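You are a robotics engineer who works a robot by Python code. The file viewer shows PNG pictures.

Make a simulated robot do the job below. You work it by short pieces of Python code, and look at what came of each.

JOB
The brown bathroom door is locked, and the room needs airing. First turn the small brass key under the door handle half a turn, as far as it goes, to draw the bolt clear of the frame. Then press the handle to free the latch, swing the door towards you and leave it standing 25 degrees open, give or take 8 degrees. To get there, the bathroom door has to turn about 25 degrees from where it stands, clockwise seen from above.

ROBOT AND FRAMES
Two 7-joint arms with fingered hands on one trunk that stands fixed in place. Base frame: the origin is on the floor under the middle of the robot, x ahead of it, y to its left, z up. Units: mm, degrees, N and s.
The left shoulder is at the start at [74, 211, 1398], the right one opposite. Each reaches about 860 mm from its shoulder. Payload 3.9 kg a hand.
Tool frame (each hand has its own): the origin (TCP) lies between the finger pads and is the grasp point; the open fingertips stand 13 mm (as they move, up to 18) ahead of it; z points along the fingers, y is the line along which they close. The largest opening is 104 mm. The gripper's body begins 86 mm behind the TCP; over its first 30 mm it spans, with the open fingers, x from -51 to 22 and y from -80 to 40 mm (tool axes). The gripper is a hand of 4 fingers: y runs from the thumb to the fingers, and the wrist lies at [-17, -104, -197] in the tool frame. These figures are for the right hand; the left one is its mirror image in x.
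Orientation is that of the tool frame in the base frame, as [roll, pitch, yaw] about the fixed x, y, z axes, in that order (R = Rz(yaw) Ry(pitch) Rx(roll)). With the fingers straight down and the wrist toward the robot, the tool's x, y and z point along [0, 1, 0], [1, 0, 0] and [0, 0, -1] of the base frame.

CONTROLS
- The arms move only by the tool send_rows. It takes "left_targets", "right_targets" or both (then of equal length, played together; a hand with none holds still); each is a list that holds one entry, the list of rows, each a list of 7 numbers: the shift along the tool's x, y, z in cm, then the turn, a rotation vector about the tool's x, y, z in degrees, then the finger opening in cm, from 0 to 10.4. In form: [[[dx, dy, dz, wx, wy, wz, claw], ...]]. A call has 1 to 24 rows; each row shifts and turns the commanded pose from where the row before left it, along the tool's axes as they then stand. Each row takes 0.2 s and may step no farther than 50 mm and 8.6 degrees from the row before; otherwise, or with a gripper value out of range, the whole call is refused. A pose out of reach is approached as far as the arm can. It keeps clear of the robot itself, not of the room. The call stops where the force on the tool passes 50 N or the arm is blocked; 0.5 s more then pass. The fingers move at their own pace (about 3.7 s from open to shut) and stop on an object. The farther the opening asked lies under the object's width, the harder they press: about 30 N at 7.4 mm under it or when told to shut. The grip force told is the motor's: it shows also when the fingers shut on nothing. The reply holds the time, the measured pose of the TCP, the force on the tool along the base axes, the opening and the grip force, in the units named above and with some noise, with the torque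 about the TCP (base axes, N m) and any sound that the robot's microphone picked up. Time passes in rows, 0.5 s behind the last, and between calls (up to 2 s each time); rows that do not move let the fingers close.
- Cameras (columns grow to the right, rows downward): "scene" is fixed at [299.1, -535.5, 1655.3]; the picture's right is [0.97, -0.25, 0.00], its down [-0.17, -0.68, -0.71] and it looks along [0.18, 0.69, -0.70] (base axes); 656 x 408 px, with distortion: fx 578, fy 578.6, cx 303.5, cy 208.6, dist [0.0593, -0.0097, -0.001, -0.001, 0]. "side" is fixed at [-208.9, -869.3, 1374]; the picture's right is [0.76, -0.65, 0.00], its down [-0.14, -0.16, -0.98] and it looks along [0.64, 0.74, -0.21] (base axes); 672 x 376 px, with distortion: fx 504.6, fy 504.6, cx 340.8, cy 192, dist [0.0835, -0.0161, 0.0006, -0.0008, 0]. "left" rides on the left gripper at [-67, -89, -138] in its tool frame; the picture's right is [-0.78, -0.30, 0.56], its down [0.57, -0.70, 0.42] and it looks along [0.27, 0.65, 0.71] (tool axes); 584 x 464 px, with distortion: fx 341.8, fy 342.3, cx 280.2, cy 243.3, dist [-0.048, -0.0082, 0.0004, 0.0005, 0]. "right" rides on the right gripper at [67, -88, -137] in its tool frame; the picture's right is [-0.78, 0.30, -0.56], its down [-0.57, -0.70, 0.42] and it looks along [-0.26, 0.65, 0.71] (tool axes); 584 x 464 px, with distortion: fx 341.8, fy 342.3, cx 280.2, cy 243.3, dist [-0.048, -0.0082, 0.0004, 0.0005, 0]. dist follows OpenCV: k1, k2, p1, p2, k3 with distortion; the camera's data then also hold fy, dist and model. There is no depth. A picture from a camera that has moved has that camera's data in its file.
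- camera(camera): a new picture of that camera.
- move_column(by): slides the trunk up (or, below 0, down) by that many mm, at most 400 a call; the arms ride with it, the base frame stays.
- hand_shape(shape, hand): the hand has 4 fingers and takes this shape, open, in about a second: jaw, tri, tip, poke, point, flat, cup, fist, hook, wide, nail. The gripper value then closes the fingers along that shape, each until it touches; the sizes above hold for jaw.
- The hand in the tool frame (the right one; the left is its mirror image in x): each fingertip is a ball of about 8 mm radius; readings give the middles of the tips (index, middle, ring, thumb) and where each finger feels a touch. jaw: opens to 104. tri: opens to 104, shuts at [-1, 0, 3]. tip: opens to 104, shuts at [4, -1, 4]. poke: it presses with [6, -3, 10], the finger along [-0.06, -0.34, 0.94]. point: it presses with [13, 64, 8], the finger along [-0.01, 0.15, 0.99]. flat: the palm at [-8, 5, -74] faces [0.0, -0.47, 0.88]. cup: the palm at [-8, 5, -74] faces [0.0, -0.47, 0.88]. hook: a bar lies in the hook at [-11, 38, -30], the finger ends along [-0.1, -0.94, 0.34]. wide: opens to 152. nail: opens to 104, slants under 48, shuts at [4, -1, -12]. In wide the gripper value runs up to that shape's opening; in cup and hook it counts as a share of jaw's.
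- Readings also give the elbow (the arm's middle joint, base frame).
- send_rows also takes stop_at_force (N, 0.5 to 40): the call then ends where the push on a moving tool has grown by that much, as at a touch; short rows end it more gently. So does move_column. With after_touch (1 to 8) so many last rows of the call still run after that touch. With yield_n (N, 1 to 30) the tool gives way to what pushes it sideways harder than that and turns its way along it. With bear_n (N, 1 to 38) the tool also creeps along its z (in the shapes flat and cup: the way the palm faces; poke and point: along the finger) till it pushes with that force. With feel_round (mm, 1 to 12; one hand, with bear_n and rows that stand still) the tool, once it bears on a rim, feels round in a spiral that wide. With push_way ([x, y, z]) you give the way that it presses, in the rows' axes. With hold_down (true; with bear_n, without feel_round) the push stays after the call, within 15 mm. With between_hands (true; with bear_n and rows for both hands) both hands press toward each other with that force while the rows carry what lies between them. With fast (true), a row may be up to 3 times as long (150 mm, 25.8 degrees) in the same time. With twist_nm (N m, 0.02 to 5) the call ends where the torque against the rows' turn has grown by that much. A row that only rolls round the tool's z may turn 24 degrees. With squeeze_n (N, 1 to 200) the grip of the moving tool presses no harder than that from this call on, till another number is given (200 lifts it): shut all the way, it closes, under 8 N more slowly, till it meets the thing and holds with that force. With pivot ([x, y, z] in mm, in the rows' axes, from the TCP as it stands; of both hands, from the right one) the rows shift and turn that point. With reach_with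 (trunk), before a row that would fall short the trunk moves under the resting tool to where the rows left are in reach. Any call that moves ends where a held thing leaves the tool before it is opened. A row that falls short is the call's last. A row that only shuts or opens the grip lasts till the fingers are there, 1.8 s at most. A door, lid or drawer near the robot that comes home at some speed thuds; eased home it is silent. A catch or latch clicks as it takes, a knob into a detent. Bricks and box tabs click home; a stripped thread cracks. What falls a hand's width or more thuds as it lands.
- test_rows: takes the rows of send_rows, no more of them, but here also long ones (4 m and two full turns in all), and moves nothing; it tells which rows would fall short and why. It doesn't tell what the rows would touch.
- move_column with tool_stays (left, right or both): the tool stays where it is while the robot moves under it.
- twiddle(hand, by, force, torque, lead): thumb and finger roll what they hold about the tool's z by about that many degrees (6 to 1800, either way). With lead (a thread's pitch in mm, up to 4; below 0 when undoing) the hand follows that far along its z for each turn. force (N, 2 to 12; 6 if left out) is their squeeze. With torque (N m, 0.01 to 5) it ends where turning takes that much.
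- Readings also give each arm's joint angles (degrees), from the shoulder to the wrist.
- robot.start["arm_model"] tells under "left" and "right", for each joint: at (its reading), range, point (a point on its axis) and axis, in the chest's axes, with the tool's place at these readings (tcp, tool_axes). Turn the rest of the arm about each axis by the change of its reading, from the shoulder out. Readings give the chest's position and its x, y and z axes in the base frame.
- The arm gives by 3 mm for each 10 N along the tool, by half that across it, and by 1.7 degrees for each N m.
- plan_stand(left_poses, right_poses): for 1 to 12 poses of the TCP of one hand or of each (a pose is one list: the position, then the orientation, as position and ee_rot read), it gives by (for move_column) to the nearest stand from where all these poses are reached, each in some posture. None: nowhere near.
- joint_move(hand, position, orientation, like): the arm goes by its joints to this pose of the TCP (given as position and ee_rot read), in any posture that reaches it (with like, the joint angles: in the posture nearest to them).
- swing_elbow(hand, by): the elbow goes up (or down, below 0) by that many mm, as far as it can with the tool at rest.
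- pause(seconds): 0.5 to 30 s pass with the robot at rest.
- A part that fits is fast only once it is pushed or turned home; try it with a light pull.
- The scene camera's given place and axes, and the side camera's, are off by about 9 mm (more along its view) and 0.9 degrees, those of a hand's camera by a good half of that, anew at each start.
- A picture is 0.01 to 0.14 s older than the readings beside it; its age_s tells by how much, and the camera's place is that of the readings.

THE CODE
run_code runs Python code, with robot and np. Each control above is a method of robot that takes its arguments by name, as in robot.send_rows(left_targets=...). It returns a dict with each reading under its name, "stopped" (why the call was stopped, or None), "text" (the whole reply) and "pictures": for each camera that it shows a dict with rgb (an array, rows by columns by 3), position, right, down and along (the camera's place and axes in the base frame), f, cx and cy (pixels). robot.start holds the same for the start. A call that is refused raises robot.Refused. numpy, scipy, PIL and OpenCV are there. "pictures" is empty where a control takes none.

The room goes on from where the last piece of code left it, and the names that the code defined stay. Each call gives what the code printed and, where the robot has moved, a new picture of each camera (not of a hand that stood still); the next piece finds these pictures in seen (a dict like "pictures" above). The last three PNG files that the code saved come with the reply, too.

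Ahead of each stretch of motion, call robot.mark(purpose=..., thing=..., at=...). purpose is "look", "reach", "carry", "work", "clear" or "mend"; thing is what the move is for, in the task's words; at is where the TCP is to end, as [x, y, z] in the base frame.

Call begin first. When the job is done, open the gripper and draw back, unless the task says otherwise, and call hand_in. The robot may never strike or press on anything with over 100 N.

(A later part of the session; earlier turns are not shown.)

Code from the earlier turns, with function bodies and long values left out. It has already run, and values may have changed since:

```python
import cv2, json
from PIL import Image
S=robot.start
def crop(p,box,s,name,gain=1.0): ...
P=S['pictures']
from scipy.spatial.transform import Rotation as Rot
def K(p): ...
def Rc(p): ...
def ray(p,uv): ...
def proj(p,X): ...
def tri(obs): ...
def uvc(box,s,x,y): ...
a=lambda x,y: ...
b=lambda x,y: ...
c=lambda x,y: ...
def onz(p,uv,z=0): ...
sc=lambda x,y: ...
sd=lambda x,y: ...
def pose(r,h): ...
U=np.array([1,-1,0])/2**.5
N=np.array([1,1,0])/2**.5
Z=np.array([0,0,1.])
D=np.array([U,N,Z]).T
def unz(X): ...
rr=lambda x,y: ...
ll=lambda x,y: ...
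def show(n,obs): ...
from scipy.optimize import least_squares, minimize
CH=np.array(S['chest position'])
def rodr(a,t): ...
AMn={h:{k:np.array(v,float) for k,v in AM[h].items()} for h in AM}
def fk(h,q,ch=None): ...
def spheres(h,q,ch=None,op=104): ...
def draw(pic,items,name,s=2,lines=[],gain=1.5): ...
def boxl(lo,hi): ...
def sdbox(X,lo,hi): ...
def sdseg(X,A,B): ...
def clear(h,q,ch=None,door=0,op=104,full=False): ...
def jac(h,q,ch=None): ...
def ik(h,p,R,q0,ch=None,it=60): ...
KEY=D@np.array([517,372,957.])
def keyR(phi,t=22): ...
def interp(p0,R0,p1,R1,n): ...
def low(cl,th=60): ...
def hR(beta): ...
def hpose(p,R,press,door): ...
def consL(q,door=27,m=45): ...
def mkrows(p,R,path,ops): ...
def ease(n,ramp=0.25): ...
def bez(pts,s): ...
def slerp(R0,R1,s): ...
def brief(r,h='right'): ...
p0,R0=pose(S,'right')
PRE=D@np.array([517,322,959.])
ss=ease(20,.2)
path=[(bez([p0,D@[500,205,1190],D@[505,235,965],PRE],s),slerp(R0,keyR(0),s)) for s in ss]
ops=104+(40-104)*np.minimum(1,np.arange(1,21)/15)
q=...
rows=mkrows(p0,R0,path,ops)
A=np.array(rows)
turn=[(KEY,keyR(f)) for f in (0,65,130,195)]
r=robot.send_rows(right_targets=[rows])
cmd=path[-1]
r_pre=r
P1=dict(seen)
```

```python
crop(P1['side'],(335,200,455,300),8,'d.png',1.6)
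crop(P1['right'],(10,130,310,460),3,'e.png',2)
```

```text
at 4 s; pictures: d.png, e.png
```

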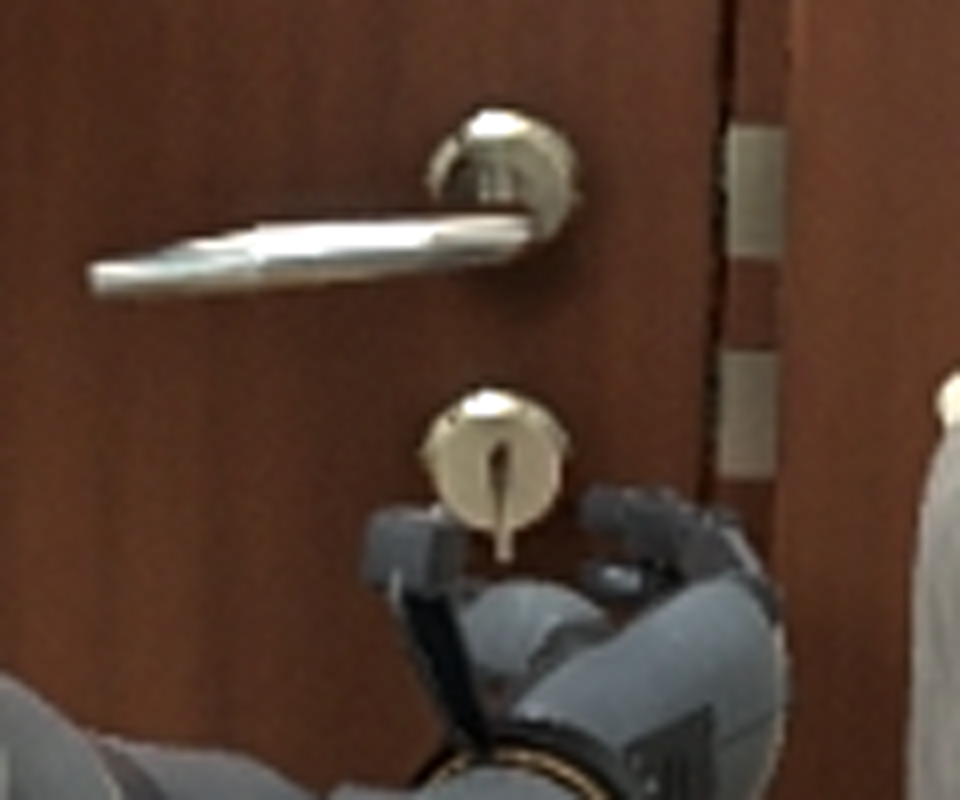

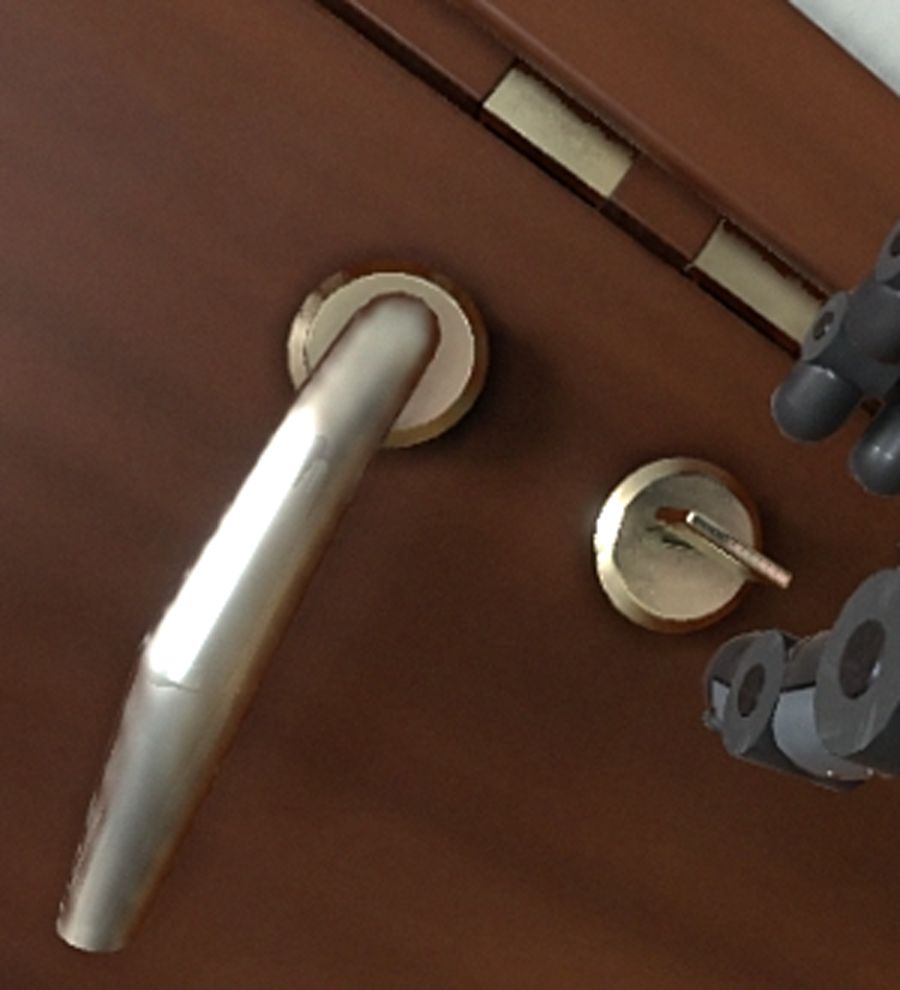

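```python
r1=lambda x,y:('right',P1['right'],uvc((190,240),7,x,y))
r2=lambda x,y:('right',P1['right'],uvc((10,130),3,x,y))
s1=lambda x,y:('scene',P1['scene'],uvc((365,230),6,x,y))
l1=lambda x,y:('left',P1['left'],uvc((360,70),7,x,y))
d1=lambda x,y:('side',P1['side'],uvc((335,200),8,x,y))
w=lambda n,o:(n,)+o
def tips(r,h):
    p,R=pose(r,h);return p+np.array(r[h+'_fingertips'])@R.T
T1=tips(r_pre,'right');T0=tips(S,'right');TL=tips(S,'left')
known=[(T1[0],r1(624,177),.7),(T1[1],r1(803,305),.7),(T1[3],r1(483,805),2),
 (T1[0],s1(556,632),.7),(T1[3],s1(310,628),.7),(T1[2],s1(530,745),1),
 (T1[0],l1(678,299),.7),(T1[1],l1(700,367),.7),(T1[2],l1(733,421),.7),(T1[3],l1(760,530),.7),
 (T1[0],d1(604,510),1),(T1[1],d1(606,572),1),
 (T0[3],w('scene',sc(866,634)),1.5),(TL[3],w('scene',sc(365,243)),1.5),(TL[0],w('scene',sc(552,229)),1.5),
 (T0[3],w('side',sd(838,310)),1),(T0[0],w('side',sd(909,298)),1),(TL[3],w('side',sd(457,311)),1),
 (T0[0],w('right',rr(584,455)),1.5),(T0[1],w('right',rr(636,493)),1.5),
 (TL[0],w('left',ll(528,432)),1.5),(TL[1],w('left',ll(474,474)),1.5)]
feat={'ktop':[r1(352,438),s1(481,502),l1(522,418),w('right',b(328,660))],
 'kbot':[r1(580,587),s1(464,571),l1(555,503),w('right',b(322,718)),d1(505,562)],
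 'krose':[r1(334,507),s1(548,402),d1(497,464)],
 'rose':[r2(390,350),s1(618,168),d1(503,184),w('right',b(316,230))],
 'htip':[r2(90,935),s1(58,134),l1(238,783),d1(90,278)],
 'hmid':[r2(195,672),s1(228,206),l1(343,490),d1(256,258)],
 's1a':[r2(484,105),s1(932,207),w('right',b(727,150)),d1(729,125)],
 's1b':[r2(608,197),s1(887,322),w('right',b(683,272)),d1(724,257)],
 's2a':[r2(695,260),s1(860,398),w('right',b(655,345)),d1(722,352)],
 's2b':[s1(815,503),w('right',b(620,443)),d1(717,478)],
 'hinge':[w('scene',sc(178,234)),w('side',sd(199,458))],
 'valve':[w('right',rr(224,689)),w('left',ll(1036,428))],
 'corner':[w('right',rr(214,663)),w('left',ll(979,505))],
 'band':[w('right',rr(384,450)),w('left',ll(884,141))],
}
cams=['scene','side','left','right'];sig={'scene':(6,.6),'side':(6,.6),'left':(3.5,.35),'right':(3.5,.35)}
def corr(p,c6):
    R=Rc(p);u_,_,v_=np.linalg.svd(R);R=u_@v_;R2=R@Rot.from_rotvec(np.radians(c6[3:])).as_matrix()
    o=dict(p);o['position']=p['position']+R@c6[:3];o['right'],o['down'],o['along']=R2.T;return o
def BA():
    names=list(feat);X0=np.array([tri([o[1:] for o in feat[n]])[0] for n in names])
    def f(x):
        C={n:x[6*i:6*i+6] for i,n in enumerate(cams)};X=x[24:].reshape(-1,3);o=[]
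        for n in cams: o+=list(C[n][:3]/sig[n][0]/[1,1,1.5])+list(C[n][3:]/sig[n][1])
        for Xk,(n,p,uv),s in known: o+=list((proj(corr(p,C[n]),Xk)[0]-uv)/s)
        for Xk,nm in zip(X,names):
            for n,p,uv in feat[nm]: o+=list((proj(corr(p,C[n]),Xk)[0]-uv)/(.5 if nm in('ktop','kbot') else 1))
        return np.array(o)
    s=least_squares(f,np.r_[np.zeros(24),X0.ravel()],loss='soft_l1')
    cov=np.sqrt(np.diag(np.linalg.inv(s.jac.T@s.jac)))
    return {n:s.x[6*i:6*i+6] for i,n in enumerate(cams)},dict(zip(names,s.x[24:].reshape(-1,3))),dict(zip(names,cov[24:].reshape(-1,3))),s
CC,XX,SG,s=BA()
print(CC,np.sqrt((s.fun**2).mean()),np.abs(s.fun).max())
for n in XX: print(n,unz(XX[n]),SG[n])
def cp(n,p): return corr(p,CC[n])
for uv in [(482,291),(465,380),(447,463)]: print('L bottom',unz(onz(cp('left',P['left']),uv,8)))
for uv in [(0,354),(55,343)]: print('R bottom',unz(onz(cp('right',P['right']),uv,8)))
for uv in [(172,382),(213,407)]: print('S bottom',unz(onz(cp('scene',P['scene']),uv,8)))
def onplane(o,nv,dv):
    n,p,uv=o;o_,d=ray(cp(n,p),uv);return o_+d*(dv-o_@nv)/(d@nv)
ku=unz(XX['ktop'])[0]
print('bow inner top',unz(onplane(l1(420,425),U,ku)),unz(onplane(r1(275,430),Z,XX['ktop'][2])),unz(onplane(s1(540,388),Z,XX['ktop'][2])))
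```

```text
{'scene': array([-0.5, -3.8,  0.5,  0.1,  0.1, -0. ]), 'side': array([-2.5, -3.8, -3.7, -0.4,  0.1, -0.1]), 'left': array([-0.2,  3.1, -2. , -0.4,  0.2, -0.1]), 'right': array([  2.3,  -2. , -16.2,  -0.6,   0. ,  -0.5])} 0.7005915180956547 3.2771965801570104
ktop [512.3 360.7 968. ] [0.7 0.5 0.6]
kbot [512.6 359.9 941.4] [0.8 0.6 0.6]
krose [512.  412.3 950.6] [3.  2.5 1.6]
rose [ 512.1  412.7 1039.3] [1.2 0.9 0.8]
htip [ 391.1  372.2 1019.2] [1.1 1.1 1. ]
hmid [ 440.3  362.2 1030.9] [1.1 1.  0.9]
s1a [ 579.3  420.2 1058.8] [1.3 0.9 0.9]
s1b [ 579.3  419.  1018.8] [1.4 0.9 0.9]
s2a [580.  419.8 989.2] [1.5 1.  1. ]
s2b [579.8 419.4 947.2] [2.3 1.7 3.1]
hinge [-225.1  410.  1009.8] [2.5 9.3 5.3]
valve [657.2 295.4 465.9] [ 5.7  3.3 14.3]
corner [753.6 417.9 -28.4] [13.1  5.2 36.4]
band [746.3 415.2 866.4] [5.6 2.2 6.1]
L bottom [584.5 413.3   8. ]
L bottom [264.6 410.1   8. ]
L bottom [ -3.6 408.5   8. ]
R bottom [419.3 413.3   8. ]
R bottom [576.7 409.7   8. ]
S bottom [-230.1  415.4    8. ]
S bottom [-70.8 414.4   8. ]
bow inner top [512.3 380.5 968.8] [512.1 385.9 968. ] [512.3 400.5 968. ]
at 4 s; pictures: none, as the robot has not moved
```

```python
sig={'scene':(8,.6),'side':(8,.6),'left':(6,.4),'right':(6,.4)}
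CC,XX,SG,s=BA();print(CC)
for n in ['ktop','kbot','krose','rose','htip','hmid','hinge']: print(n,unz(XX[n]),[(o[0],(proj(cp(o[0],o[1]),XX[n])[0]-o[2]).round(1).tolist()) for o in feat[n]])
print([(o[0],(proj(cp(o[0],o[1]),X_)[0]-o[2]).round(1).tolist()) for X_,o,_ in known])
print('tips unz',unz(T1))
kc=unz((XX['ktop']+XX['kbot'])/2)
L=[(D@A,D@B) for A,B in boxl(kc+[-1.7,0,-13.3],kc+[1.7,26,13.3])]+[(D@kc,D@(kc+[0,52,0]))]
def cropl(n,p,box,s_,name,L,gain=1.8):
    im=cv2.resize(np.clip(p['rgb'][box[1]:box[3],box[0]:box[2]]*gain,0,255).astype(np.uint8),None,fx=s_,fy=s_,interpolation=cv2.INTER_CUBIC)
    for A,B in L:
        uv=(proj(cp(n,p),np.linspace(A,B,8))-box[:2]+.5)*s_
        cv2.polylines(im,[uv.astype(np.int32)],False,(0,255,255),1)
    Image.fromarray(im).save(name)
cropl('right',P1['right'],(205,278,285,345),12,'a.png',L)
cropl('scene',P1['scene'],(430,275,480,330),14,'b.png',L)
```

```text
{'scene': array([-0.5, -4.1,  0.4,  0. ,  0.1, -0. ]), 'side': array([-3.2, -4.8, -3.8, -0.4,  0.1, -0.1]), 'left': array([-0.3,  3. , -2.3, -0.5,  0.2, -0.1]), 'right': array([  2.2,  -2.2, -16.4,  -0.6,   0.1,  -0.5])}
ktop [512.3 360.6 968. ] [('right', [-0.1, 0.1]), ('scene', [0.1, 0.2]), ('left', [-0.2, -0.0]), ('right', [0.1, 0.1])]
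kbot [512.6 359.8 941.4] [('right', [0.2, 0.0]), ('scene', [-0.1, -0.1]), ('left', [-0.1, -0.3]), ('right', [-0.0, -0.0]), ('side', [-0.3, -0.1])]
krose [512.  412.3 950.6] [('right', [0.3, -0.5]), ('scene', [-0.9, -0.8]), ('side', [-0.2, 0.6])]
rose [ 512.1  412.7 1039.4] [('right', [0.1, -0.1]), ('scene', [-0.8, -0.5]), ('side', [0.0, 0.6]), ('right', [0.4, -0.1])]
htip [ 391.1  372.1 1019.4] [('right', [-0.2, -0.2]), ('scene', [0.6, -0.1]), ('left', [0.2, 1.4]), ('side', [0.4, 0.6])]
hmid [ 440.2  362.1 1031.1] [('right', [-0.4, -0.1]), ('scene', [1.5, 0.5]), ('left', [0.0, 3.2]), ('side', [0.4, 0.1])]
hinge [-224.9  409.8 1010.1] [('scene', [-0.0, -0.0]), ('side', [0.0, 0.0])]
[('right', [0.9, 0.6]), ('right', [-0.2, -1.5]), ('right', [0.9, 4.4]), ('scene', [0.2, 0.8]), ('scene', [-1.0, 0.2]), ('scene', [0.2, 0.3]), ('left', [0.2, -0.0]), ('left', [-0.2, -1.0]), ('left', [-0.1, 0.3]), ('left', [0.7, 0.5]), ('side', [0.2, 0.4]), ('side', [0.1, 0.6]), ('scene', [-0.4, -0.3]), ('scene', [0.4, -0.1]), ('scene', [0.5, 0.2]), ('side', [-0.2, -0.7]), ('side', [-0.4, -0.1]), ('side', [0.2, -0.5]), ('right', [-3.8, -0.6]), ('right', [-3.3, -0.1]), ('left', [-0.3, -0.5]), ('left', [0.3, -0.5])]
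tips unz [[540.4 335.8 966.1]
 [541.2 335.6 947.1]
 [542.8 332.8 925.3]
 [488.2 313.4 957.3]]
at 4 s; pictures: a.png, b.png
```

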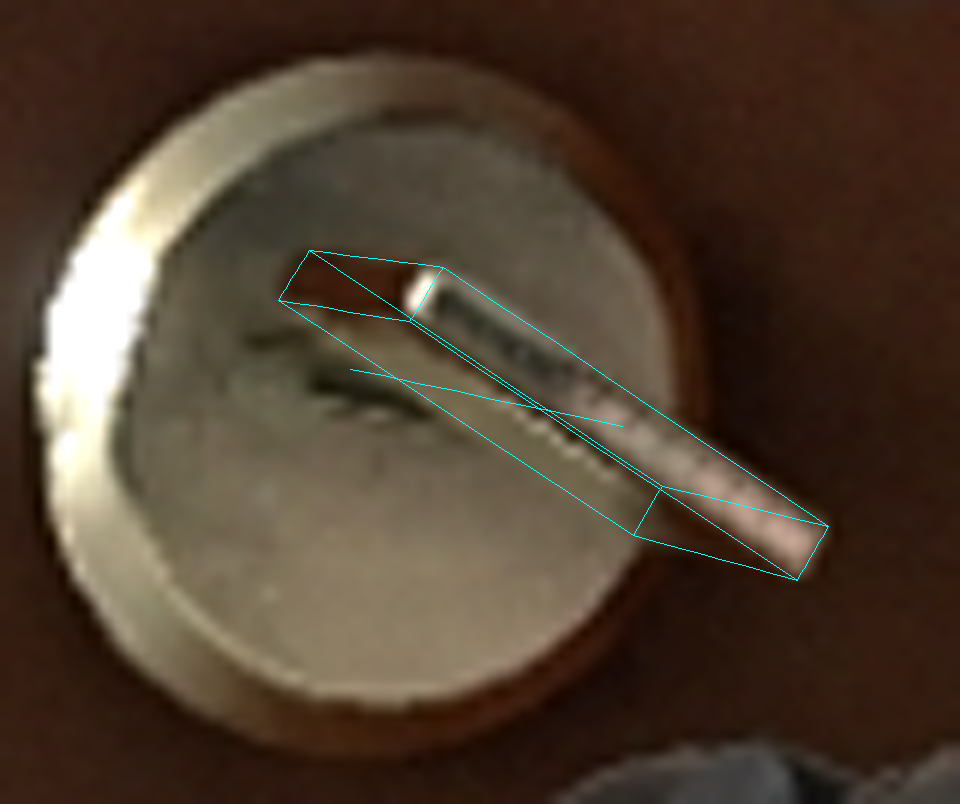

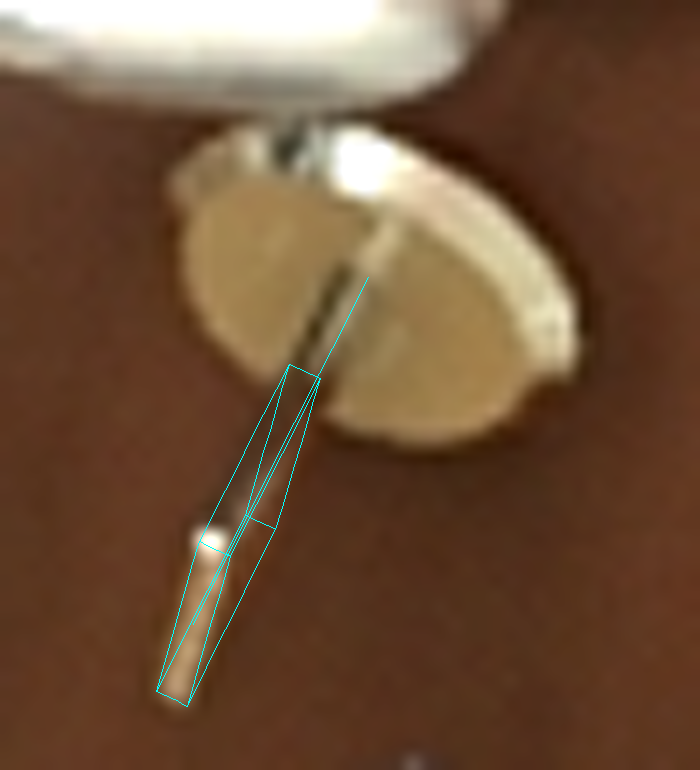

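```python
KC=D@np.array([512.4,372.5,954.7]); gt=np.array([-1.3,-0.7,3.6]); SAG=np.array([0,0,1.3])
def kp(phi): R=keyR(phi); return KC-R@gt+SAG,R
pe,Re=kp(0)
path=[(bez([cmd[0],pe-25*N,pe],s_),Re) for s_ in ease(6,.35)]
rows=mkrows(*cmd,path,[40,36,32,28,24,20])+[[0,0,0,0,0,0,0]]*3
robot.mark(purpose='reach',thing='small brass key',at=[float(x) for x in pe])
r=robot.send_rows(right_targets=[rows]);brief(r);cmd=path[-1];r_g=r
```

```text
stopped: None t 7.8
  right_position [625.5, -103.8, 956.7]
  right_ee_rot [53.7, -89.9, -167.1]
  right_contact_force [-1.4, -0.1, 0.4]
  right_mean force [-0.11, 0.12, 0.66]
  right_torque [0.0, 0.04, -0.24]
  right_grip_width 4.2
  right_finger_force 30.0
  right_shape jaw
  right_fingertips [[7.1, 6.0, 3.4], [-10.8, 7.4, 3.3], [-29.9, 2.3, -0.5], [0.2, -10.2, 0.6]]
  right_touch [[7.1, 1.6, 4.7], [-11.5, 3.4, 8.7], None, [0.1, -5.9, -1.9]]
  right_joint angles [13.2, 29.1, -44.1, 74.2, 42.1, 24.2, 81.5]
  right_elbow [162.0, -341.9, 1107.3]
  right joints allow a turn about the tool's z of [140.0, -40.0]
  trunk travel left (down, up) [-812.0, 128.0]
  chest position [0.7, 0.1, 1359.2]
  unz [515.7 368.9 956.7] F unz [-0.9 -1.1  0.4] T unz [-0.03, 0.03, -0.24]
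at 8 s; pictures: scene, right, side
```

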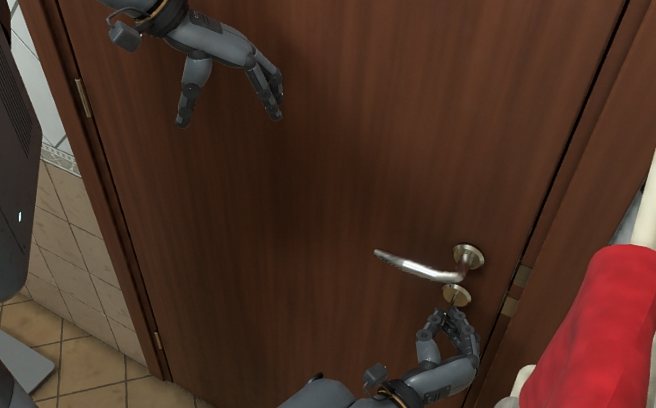

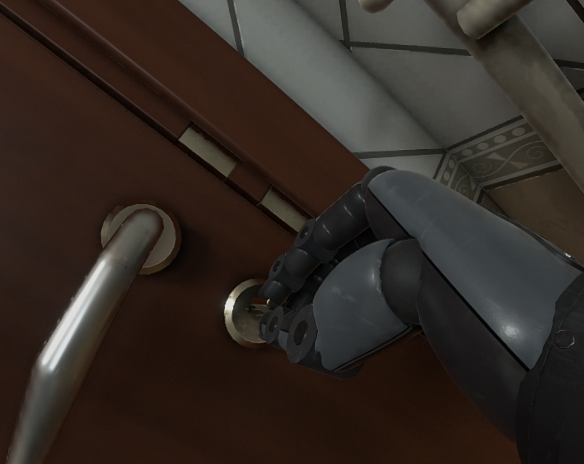

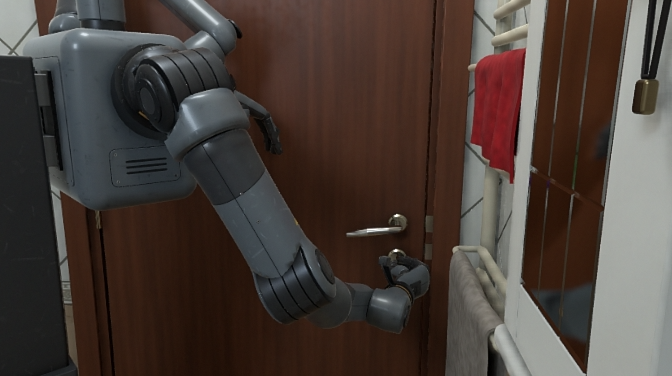

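```python
SAG=np.array([0.3,-0.3,0.9])
path=[kp(f) for f in [3,9,17,25,33,41,48]]
robot.mark(purpose='work',thing='small brass key',at=[float(x) for x in kp(180)[0]])
r=robot.send_rows(right_targets=[mkrows(*cmd,path,0)],twist_nm=0.35);brief(r)
def phi_of(r):
    R=pose(r,'right')[1];x=R[:,0];return np.degrees(np.arctan2(-x@U,x@Z))%360
print('hand phi',phi_of(r))
if not r['stopped']: cmd=path[-1]
pl=robot.camera(camera='left')['pictures']['left'];crop(pl,(380,90,500,190),8,'a.png',1.5)
pr=robot.camera(camera='right')['pictures']['right'];crop(pr,(200,240,340,380),6,'b.png',2)
```

```text
stopped: stopped in row 6 (right hand): the torque grew by the amount asked; the commanded pose is now the measured one t 9.6
  right_position [626.0, -104.8, 956.6]
  right_ee_rot [112.2, -57.4, 133.3]
  right_contact_force [1.4, -2.0, -1.4]
  right_torque [0.31, 0.15, -0.39]
  right_grip_width 2.1
  right_finger_force 30.2
  right_shape jaw
  right_fingertips [[6.5, 8.9, 4.3], [-11.5, -1.1, -0.1], [-29.9, 2.3, -0.5], [4.5, -10.7, 2.1]]
  right_touch [[10.0, 6.2, 6.9], [-6.5, -5.7, 7.3], None, [1.6, -8.4, -2.6]]
  right_joint angles [13.8, 26.4, -42.6, 67.9, 31.0, 34.5, 59.5]
  right_elbow [165.2, -330.6, 1102.7]
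  right joints allow a turn about the tool's z of [190.0, -30.0]
  trunk travel left (down, up) [-812.0, 128.0]
  chest position [1.3, -0.5, 1359.2]
  stopped in row 6 (right hand) the torque grew by the amount asked; the commanded pose is now the measured one
  unz [516.8 368.5 956.6] F unz [ 2.4 -0.4 -1.4] T unz [0.11, 0.33, -0.39]
hand phi 32.5885522998419
at 10 s; pictures: scene, right, side, a.png, b.png
```

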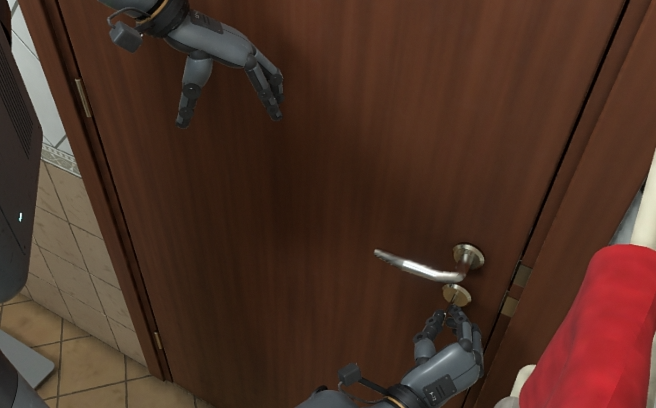

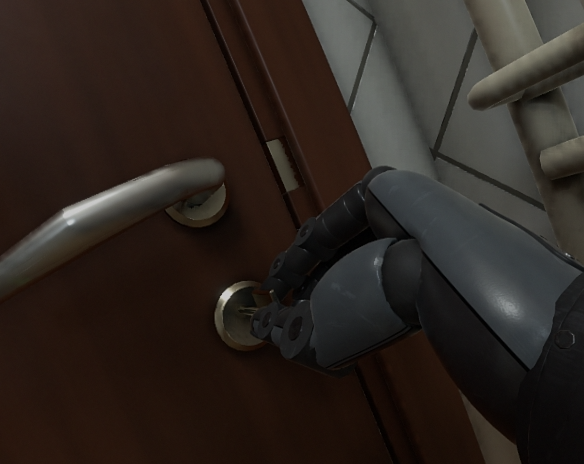

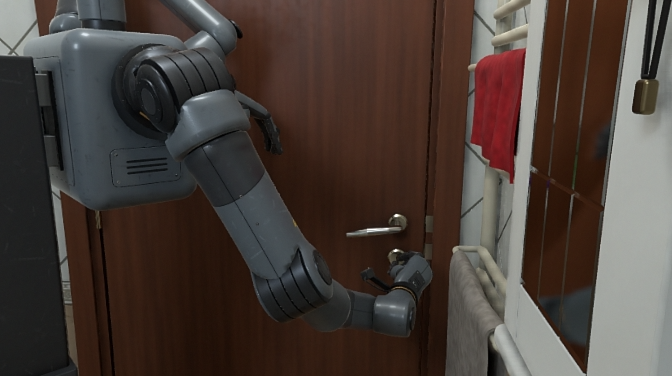

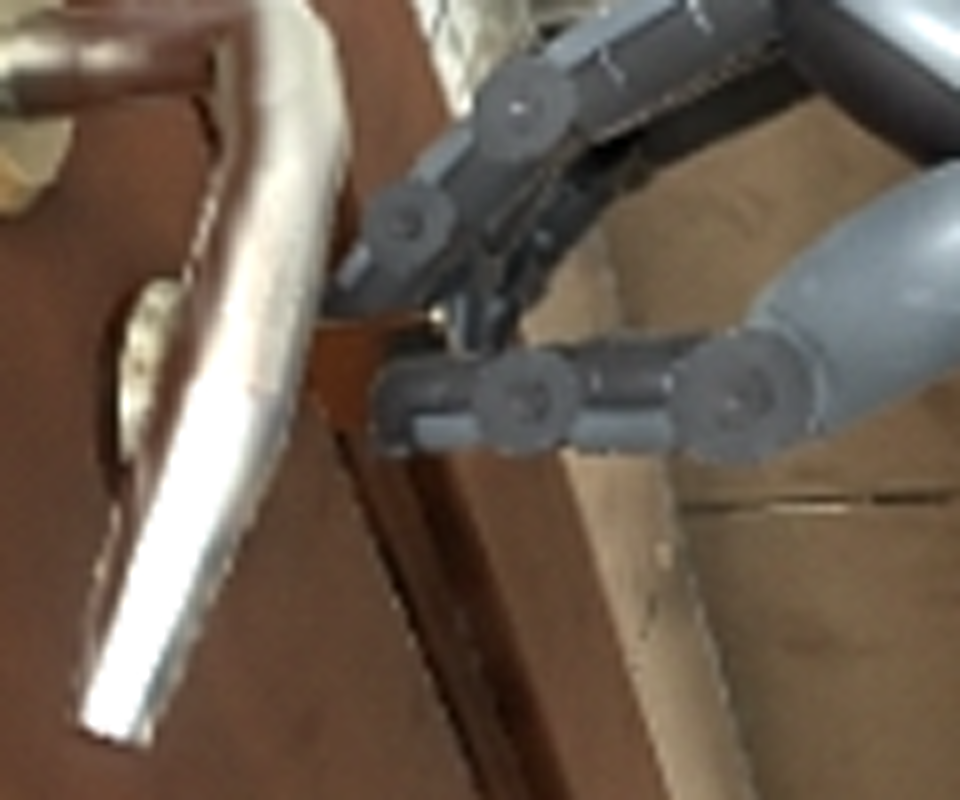

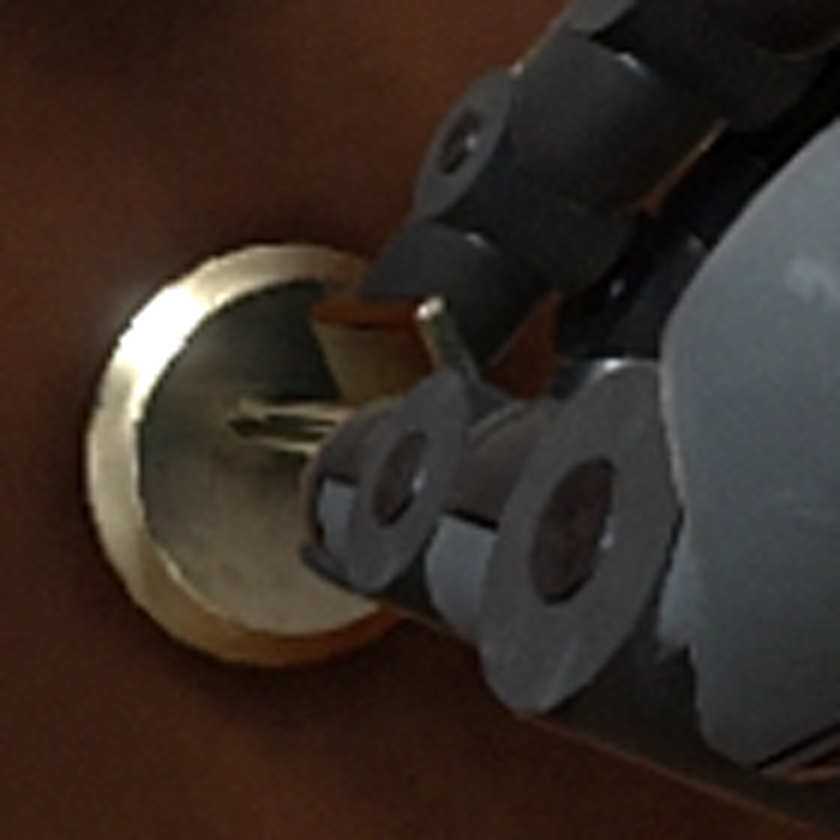

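```python
P2=dict(seen); r_ccw=r
def tric(obs):
    X,e=tri([(cp(n,p),uv) for n,p,uv in obs]);return unz(X),e
print('key top corner now',tric([('left',pl,uvc((380,90),8,437,318)),('right',pr,uvc((200,240),6,430,308))]))
# towel silhouette in the side picture
for nn in (250,200):
    print('towel edge if n=',nn,[unz(onplane(d1(x,y),N,nn)) for x,y in [(925,560),(914,660),(912,780)]])
print('rail corner',tric([w('right',rr(362,520)),w('left',ll(985,48)),w('side',sd(911,497)),('right',P1['right'],(322,64))]))
# hand camera body
Xc,e=tri([(cp('side',P1['side']),d1(414,550)[2]),(cp('scene',P1['scene']),(362,404))]);p_,R_=pose(r_pre,'right');print('cam body',unz(Xc),R_.T@(Xc-p_),e)
for dz in [0,-100,-200,-300,-400]:
    q=np.array(r['right_joint angles']);print('dz',dz)
    for f in range(30,-211,-10):
        ch=CH+[0,0,dz*min(1,(30-f)/60)]
        q,e=ik('right',*kp(f),q,ch)
        if f in(-40,-90,-120,-150,-180,-210): print(f,q,round(e,1),low(clear('right',q,ch,op=3),30))
pm,Rm=pose(r,'right')
print(robot.test_rows(right_targets=[mkrows(pm,Rm,[kp(f) for f in range(0,-211,-15)],0)])['text'])
crop(P2['scene'],(300,260,560,408),4,'a.png',1.5)
```

```text
key top corner now (array([515.1, 362.6, 965.9]), array([0.4, 0.4]))
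towel edge if n= 250 [array([617.4, 250. , 988.3]), array([615.7, 250. , 960.4]), array([616.6, 250. , 926.7])]
towel edge if n= 200 [array([ 609.8,  200. , 1007.5]), array([608.3, 200. , 981. ]), array([609.1, 200. , 949. ])]
rail corner (array([ 635.3,  296.8, 1019.7]), array([1.3, 1. , 2.2, 1.5]))
cam body [ 482.   147.6 1026.2] [  68.7  -97.5 -148.5] [0.3 0.3]
dz 0
-40 [ 14.1  34.5 -47.1  82.1  56.9  12.1 109.4] 0.0 {}
-90 [ 30.4  48.1 -71.7  87.1  71.7  17.  162.5] 0.0 {'grey': (10, 'cam')}
-120 [  61.7   47.2 -116.3   86.4   89.8   43.3  172. ] 97.9 {'grey': (7, 'cam')}
-150 [  67.3   40.9 -129.5   83.1   89.7   57.9  172. ] 222.6 {'grey': (14, 'cam')}
-180 [  66.5   36.9 -133.3   80.4   89.8   68.8  172. ] 327.3 {'grey': (27, 'cam')}
-210 [  63.4   36.  -130.5   80.7   89.8   74.9  172. ] 418.4 {'handle': (22, 'tip')}
dz -100
-40 [  2.3  24.  -22.4 101.7  52.6 -15.4  99.2] 0.0 {}
-90 [  1.6  17.2 -13.2 104.3  64.3 -38.  132.2] 0.0 {'grey': (10, 'cam')}
-120 [  2.7  14.7  -8.3 103.7  73.4 -47.9 153.1] 0.0 {'grey': (4, 'cam')}
-150 [  4.1   6.3   0.7 101.4  78.3 -60.2 172. ] 4.6 {'grey': (17, 'cam')}
-180 [  36.8  -23.    60.8  101.    43.8 -103.6  172. ] 151.8 {'grey': (-50, 'cam'), 'rad': (1, 'cam')}
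-210 [  89.7  -15.9  140.6   83.9   -2.4 -114.9  172. ] 0.0 {'grey': (23, 'wr'), 'handle': (15, 'fi')}
dz -200
-40 [  1.8  13.3 -11.7 114.4  41.4 -35.7 104.1] 0.0 {}
-90 [  3.8   3.3  -3.2 116.1  49.6 -58.2 140. ] 0.0 {'grey': (10, 'cam')}
-120 [  6.2  -1.5   2.6 115.4  56.4 -68.3 162.6] 0.0 {'grey': (4, 'cam')}
-150 [ 17.8 -23.   24.9 113.   49.5 -90.9 172. ] 26.8 {'grey': (2, 'cam')}
-180 [ 105.3  -22.9  138.3  100.1   -8.4 -115.   151.9] 4.0 {'grey': (28, 'wr'), 'handle': (27, 'fi')}
-210 [ 108.5  -12.2  147.    96.4  -14.  -115.   172. ] 20.4 {'grey': (15, 'wr'), 'handle': (13, 'fi')}
dz -300
-40 [  8.8   8.5  -6.7 122.8  34.5 -51.7 111.9] 0.0 {}
-90 [ 13.1  -3.2   1.9 123.4  41.6 -73.4 148.7] 0.0 {'grey': (10, 'cam')}
-120 [ 16.9  -9.6   8.6 122.5  47.1 -82.9 171.7] 0.0 {'grey': (4, 'cam')}
-150 [  36.4  -23.    35.1  120.8   36.5 -104.5  172. ] 101.6 {'grey': (-35, 'cam'), 'rad': (16, 'cam')}
-180 [ 122.4  -18.3  143.   106.4  -20.1 -115.   155.4] 0.9 {'grey': (28, 'wr'), 'handle': (26, 'fi')}
-210 [ 125.2   -7.3  147.   103.8  -24.7 -114.4  172. ] 50.6 {'grey': (6, 'wr'), 'handle': (10, 'fi')}
dz -400
-40 [ 21.1   8.1  -2.5 126.4  31.7 -65.8 120.5] 0.0 {}
-90 [ 27.3  -4.7   6.5 125.9  37.6 -86.  158. ] 0.0 {'grey': (10, 'cam')}
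-120 [  38.9  -23.    22.6  123.7   32.5 -101.7  172. ] 5.4 {'grey': (2, 'cam')}
-150 [  78.7  -23.    66.4  130.1   10.5 -115.   172. ] 248.5 {'grey': (-31, 'cam'), 'rad': (20, 'cam')}
-180 [ 134.5  -17.1  139.7  108.6  -25.9 -113.8  165.1] 0.0 {'grey': (28, 'wr'), 'handle': (26, 'fi')}
-210 [ 141.4    1.3  147.   105.8  -38.4 -107.1  172. ] 83.0 {'grey': (4, 'wr'), 'handle': (23, 'fi')}
right hand would fall short: row 8, 9, 10, 11, 12, 13, 14, 15 (row 8: joint 7 at its end (1 is at the shoulder); short by 0.0 mm and 6.0 degrees; another posture of the arm reaches the last pose; with reach_with the robot looks for a place from which the rows are in reach)
right fingertips at the last pose, as now bent (base frame): [[620.0, -88.0, 954.0], [626.0, -104.0, 965.0], [632.0, -108.0, 983.0], [625.0, -106.0, 946.0]]
at 10 s; pictures: scene, side, a.png
```

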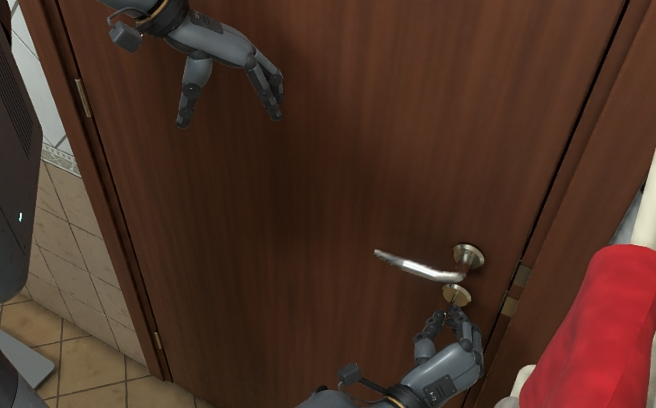

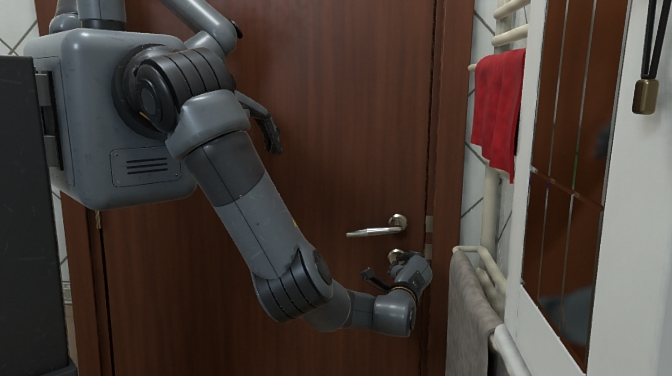

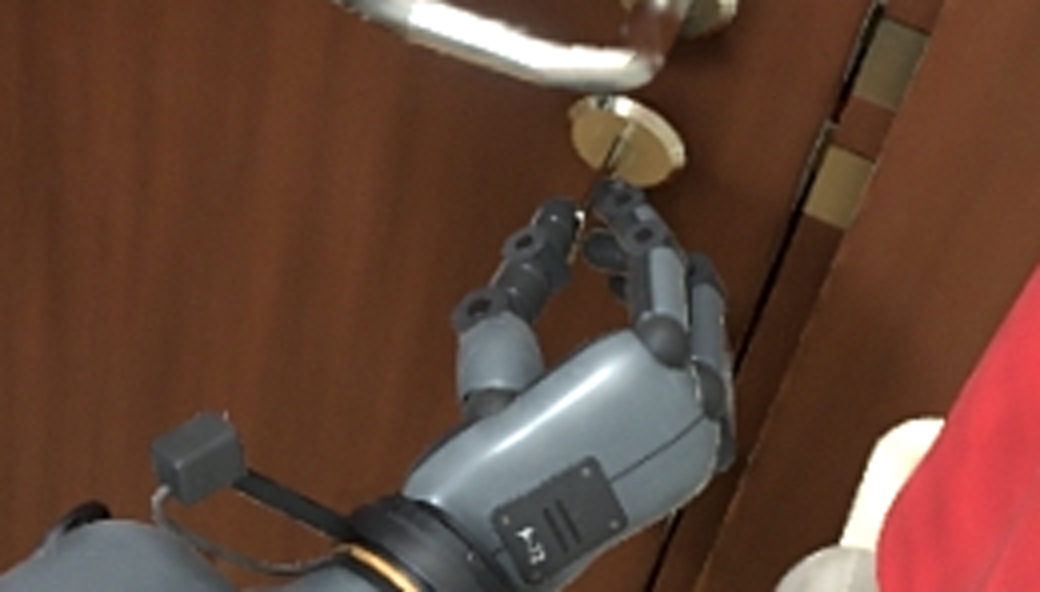

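```python
cmd=pose(r_ccw,'right')
path=[kp(f) for f in 32.6+(-65-32.6)*ease(15,.15)]
robot.mark(purpose='work',thing='small brass key',at=[float(x) for x in path[-1][0]])
r=robot.send_rows(right_targets=[mkrows(*cmd,path,0)],twist_nm=0.62);brief(r)
print('hand phi',phi_of(r)-360)
cmd=path[-1] if not r['stopped'] else pose(r,'right')
pl=robot.camera(camera='left')['pictures']['left'];crop(pl,(380,90,500,190),8,'a.png',1.5)
pr=robot.camera(camera='right')['pictures']['right'];crop(pr,(200,240,340,380),6,'b.png',2)
```

```text
stopped: None t 12.9
  right_position [624.9, -104.9, 952.2]
  right_ee_rot [-68.6, -25.4, -44.4]
  right_contact_force [1.7, -1.1, 1.0]
  right_torque [-0.19, 0.19, -0.12]
  right_grip_width 3.8
  right_finger_force 30.1
  right_shape jaw
  right_fingertips [[6.9, 4.7, 3.0], [-10.8, 6.4, 2.0], [-29.9, 2.3, -0.5], [-2.1, -10.4, 1.5]]
  right_touch [[7.5, -0.3, 4.9], [-11.1, 1.4, 8.6], None, [-1.6, -6.2, -2.8]]
  right_joint angles [19.3, 41.2, -55.0, 85.6, 66.6, 9.9, 131.4]
  right_elbow [185.6, -389.4, 1146.6]
  right joints allow a turn about the tool's z of [20.0, -80.0]
  trunk travel left (down, up) [-812.0, 128.0]
  chest position [1.2, -0.4, 1359.2]
  unz [516.  367.7 952.2] F unz [2.  0.4 1. ] T unz [-0.27, 0.0, -0.12]
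hand phi -64.59878267670172
at 13 s; pictures: scene, right, side, a.png, b.png
```

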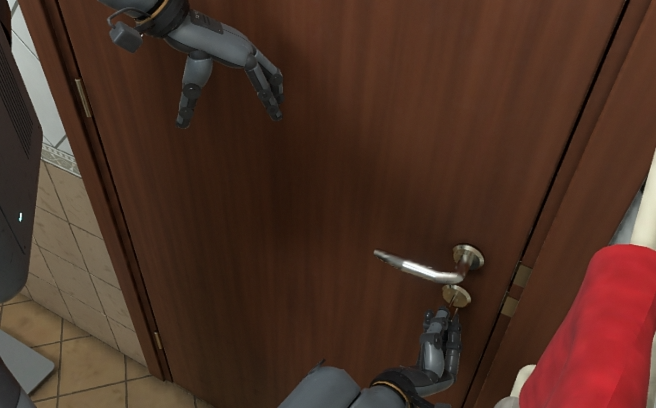

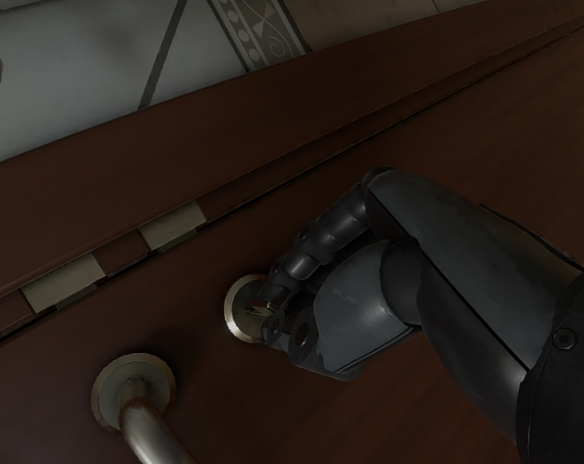

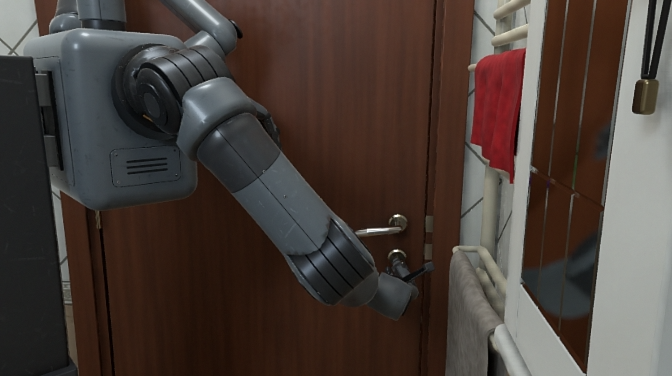

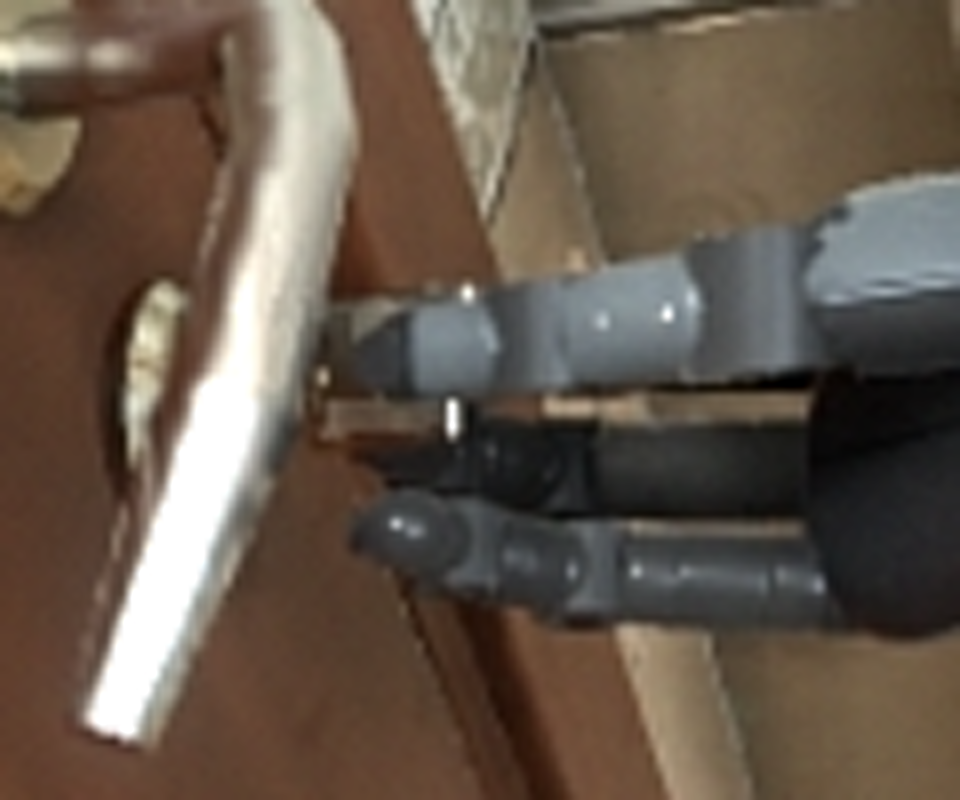

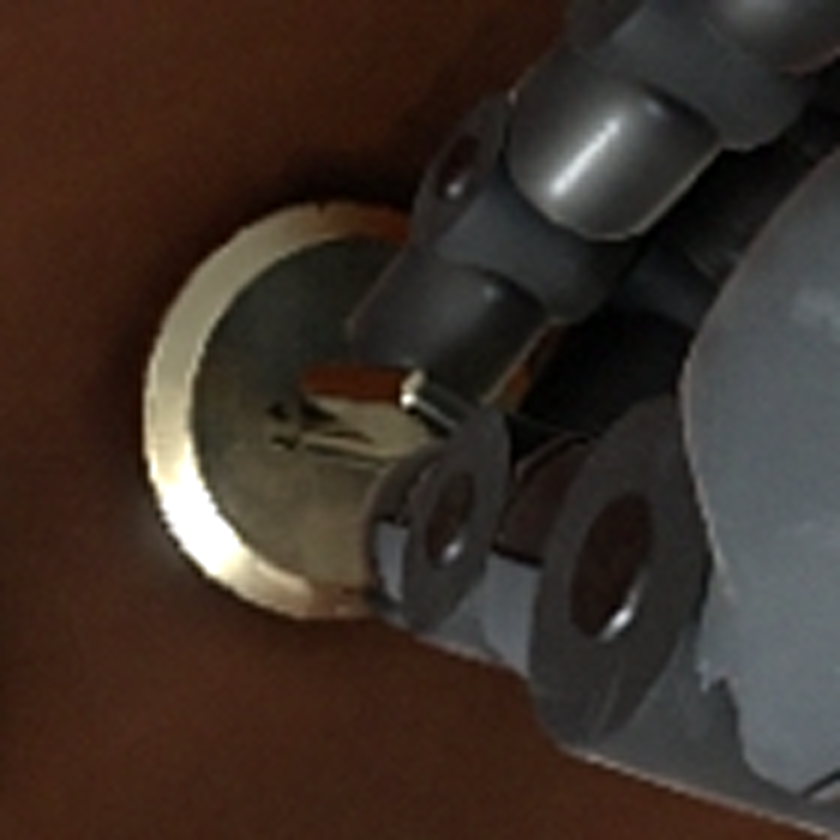

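```python
r_cw=r
c1=tric([('left',pl,uvc((380,90),8,467,293)),('right',pr,uvc((200,240),6,412,388))]);print(c1)
print('key angle',np.degrees(np.arctan2(c1[0][0]-512.5,c1[0][2]-954.7)))
print('other corner',unz(onplane(('left',pl,uvc((380,90),8,453,430)),Z,949)))
p_,R_=pose(r_cw,'right');print('tips',unz(tips(r_cw,'right')),'touch',[unz(p_+R_@np.array(t)) for t in r_cw['right_touch'] if t])
p_,R_=pose(r_pre,'right')
for nm,o in {'PIP':[s1(632,762),l1(862,135)],'DIP':[s1(602,665),l1(733,212)],'tIP':[s1(268,672),l1(885,497)],'tMP':[s1(250,790),l1(1098,425)]}.items():
    X,e=tric(o);print(nm,R_.T@(D@X-p_),e)
def fing(op):
    o=op/2+7.5;L=[]
    for x in (8,-11,-31): L+=[(x,o,3.5),(x,o*.85+12,-10),(x*1.1,o*.6+24,-30),(x*1.15,o*.3+22,-55)]
    L+=[(0,-o-1,3),(0,-o*.85-12,-15),(0,-o*.55-27,-40)]
    return np.array(L)
HSEG=[(512,412,1039.5),(512,372,1039.5),(495,362,1038),(440,362,1031),(391,372,1019.5)]
def near(p,R,op,kphi=-64):
    X=(p+fing(op)@R.T)
    Xk=((X-D@[512.5,0,954.7])@rodr(-N,np.radians(kphi)))@D
    dk=sdbox(Xk,(-1.7,358,-13.4),(1.7,386,13.4)).min()-7.5
    dh=min(sdseg(X@D,A,B).min() for A,B in zip(HSEG,HSEG[1:]))-10-9
    return round(dk,1),round(dh,1)
KC=D@np.array([512.5,371.5,954.7])
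n=24;ph=-65+181*ease(n,.1)
back=np.array([6,16,26,33,36]+[36]*13+[35,31,24,14,5,0.])
path=[(kp(f)[0]-b_*N,kp(f)[1]) for f,b_ in zip(ph,back)]
ops=[22,24,24]+[24]*19+[22,18]
q=np.array(r['right_joint angles'])
for f,(p,R),o in zip(ph,path,ops):
    q,e=ik('right',p,R,q);print(round(f),near(p,R,o),q,low(clear('right',q,op=o),30))
rows=mkrows(*cmd,path,ops);A=np.array(rows);print(np.linalg.norm(A[:,3:6],axis=1).max())
print(robot.test_rows(right_targets=[rows])['text'])
```

```text
(array([522.8, 359.3, 961.2]), array([0.9, 0.9]))
key angle 57.836659736866935
other corner [503.4 361.1 949. ]
tips [[523.6 372.3 952.2]
 [508.5 371.8 942.8]
 [490.  367.8 937.3]
 [509.8 365.2 960.5]] touch [array([521.9, 372.2, 957.3]), array([505.1, 376.1, 949.1]), array([512.6, 362.8, 955.8])]
PIP [ 19.4  39.6 -33.9] [0.2 0.2]
DIP [18.2 34.5 -8.9] [0.3 0.3]
tIP [  9.8 -39.  -16.6] [0. 0.]
tMP [ 14.  -42.8 -50.4] [0.1 0.1]
-63 (np.float64(7.9), np.float64(48.5)) [ 17.7  41.2 -53.9  86.3  65.9  10.5 129.6] {}
-58 (np.float64(7.9), np.float64(49.5)) [ 15.3  41.2 -51.9  87.1  63.9  11.  125. ] {}
-50 (np.float64(7.0), np.float64(53.4)) [ 12.5  40.5 -49.4  87.4  60.5  12.1 118.1] {}
-41 (np.float64(9.4), np.float64(57.3)) [ 10.6  39.7 -47.5  87.   57.1  13.7 111.7] {}
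-33 (np.float64(10.7), np.float64(60.2)) [  9.4  38.5 -46.2  86.   53.7  15.6 105.6] {}
-25 (np.float64(10.0), np.float64(62.0)) [  8.9  37.1 -45.2  84.5  50.4  17.7  99.7] {}
-16 (np.float64(9.6), np.float64(64.1)) [  8.6  35.9 -44.6  82.9  47.1  20.1  94. ] {}
-8 (np.float64(9.6), np.float64(66.1)) [  8.5  34.8 -44.1  81.3  44.   22.7  88.4] {}
0 (np.float64(9.7), np.float64(63.2)) [  8.6  33.9 -43.7  79.6  40.9  25.4  82.9] {}
9 (np.float64(9.7), np.float64(60.4)) [  8.7  33.2 -43.4  77.8  37.8  28.2  77.5] {'grey': (29, 'palm')}
17 (np.float64(10.0), np.float64(57.8)) [  9.   32.5 -43.2  76.1  34.8  31.1  72.1] {'grey': (28, 'palm')}
26 (np.float64(10.4), np.float64(55.3)) [  9.3  31.9 -43.   74.4  31.9  33.9  66.7] {'grey': (28, 'palm')}
34 (np.float64(9.9), np.float64(53.1)) [  9.7  31.4 -42.8  72.7  29.   36.6  61.2] {'grey': (29, 'palm')}
42 (np.float64(9.7), np.float64(50.3)) [ 10.   31.  -42.6  71.2  26.2  39.3  55.7] {}
51 (np.float64(9.8), np.float64(47.0)) [ 10.4  30.7 -42.5  69.7  23.4  41.8  50.1] {}
59 (np.float64(9.7), np.float64(44.0)) [ 10.8  30.4 -42.3  68.4  20.6  44.1  44.5] {}
67 (np.float64(9.9), np.float64(41.6)) [ 11.2  30.3 -42.1  67.2  17.8  46.2  38.8] {}
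76 (np.float64(10.4), np.float64(39.9)) [ 11.5  30.2 -42.   66.2  15.   48.1  33. ] {}
84 (np.float64(10.4), np.float64(38.1)) [ 11.9  30.1 -41.8  65.2  12.2  49.7  27.2] {}
92 (np.float64(8.8), np.float64(34.8)) [ 12.7  29.8 -41.8  64.    9.5  50.9  21.2] {}
101 (np.float64(7.4), np.float64(31.0)) [ 13.8  29.2 -41.8  62.4   6.8  51.9  15.2] {'grey': (29, 'wr')}
109 (np.float64(8.9), np.float64(24.4)) [ 15.3  28.2 -42.   60.6   4.1  52.4   9. ] {'grey': (27, 'wr'), 'handle': (24, 'fi')}
114 (np.float64(7.3), np.float64(19.7)) [ 16.6  27.4 -42.3  59.    2.6  52.7   5.1] {'grey': (26, 'wr'), 'handle': (16, 'fi')}
116 (np.float64(5.5), np.float64(17.4)) [ 17.3  26.8 -42.5  58.1   2.1  52.7   3.8] {'grey': (25, 'wr'), 'handle': (14, 'fi')}
8.35384615384618
every row is in reach
right fingertips at the last pose, as now bent (base frame): [[619.0, -91.0, 957.0], [630.0, -103.0, 966.0], [640.0, -118.0, 972.0], [624.0, -107.0, 949.0]]
at 13 s; pictures: scene, side
```

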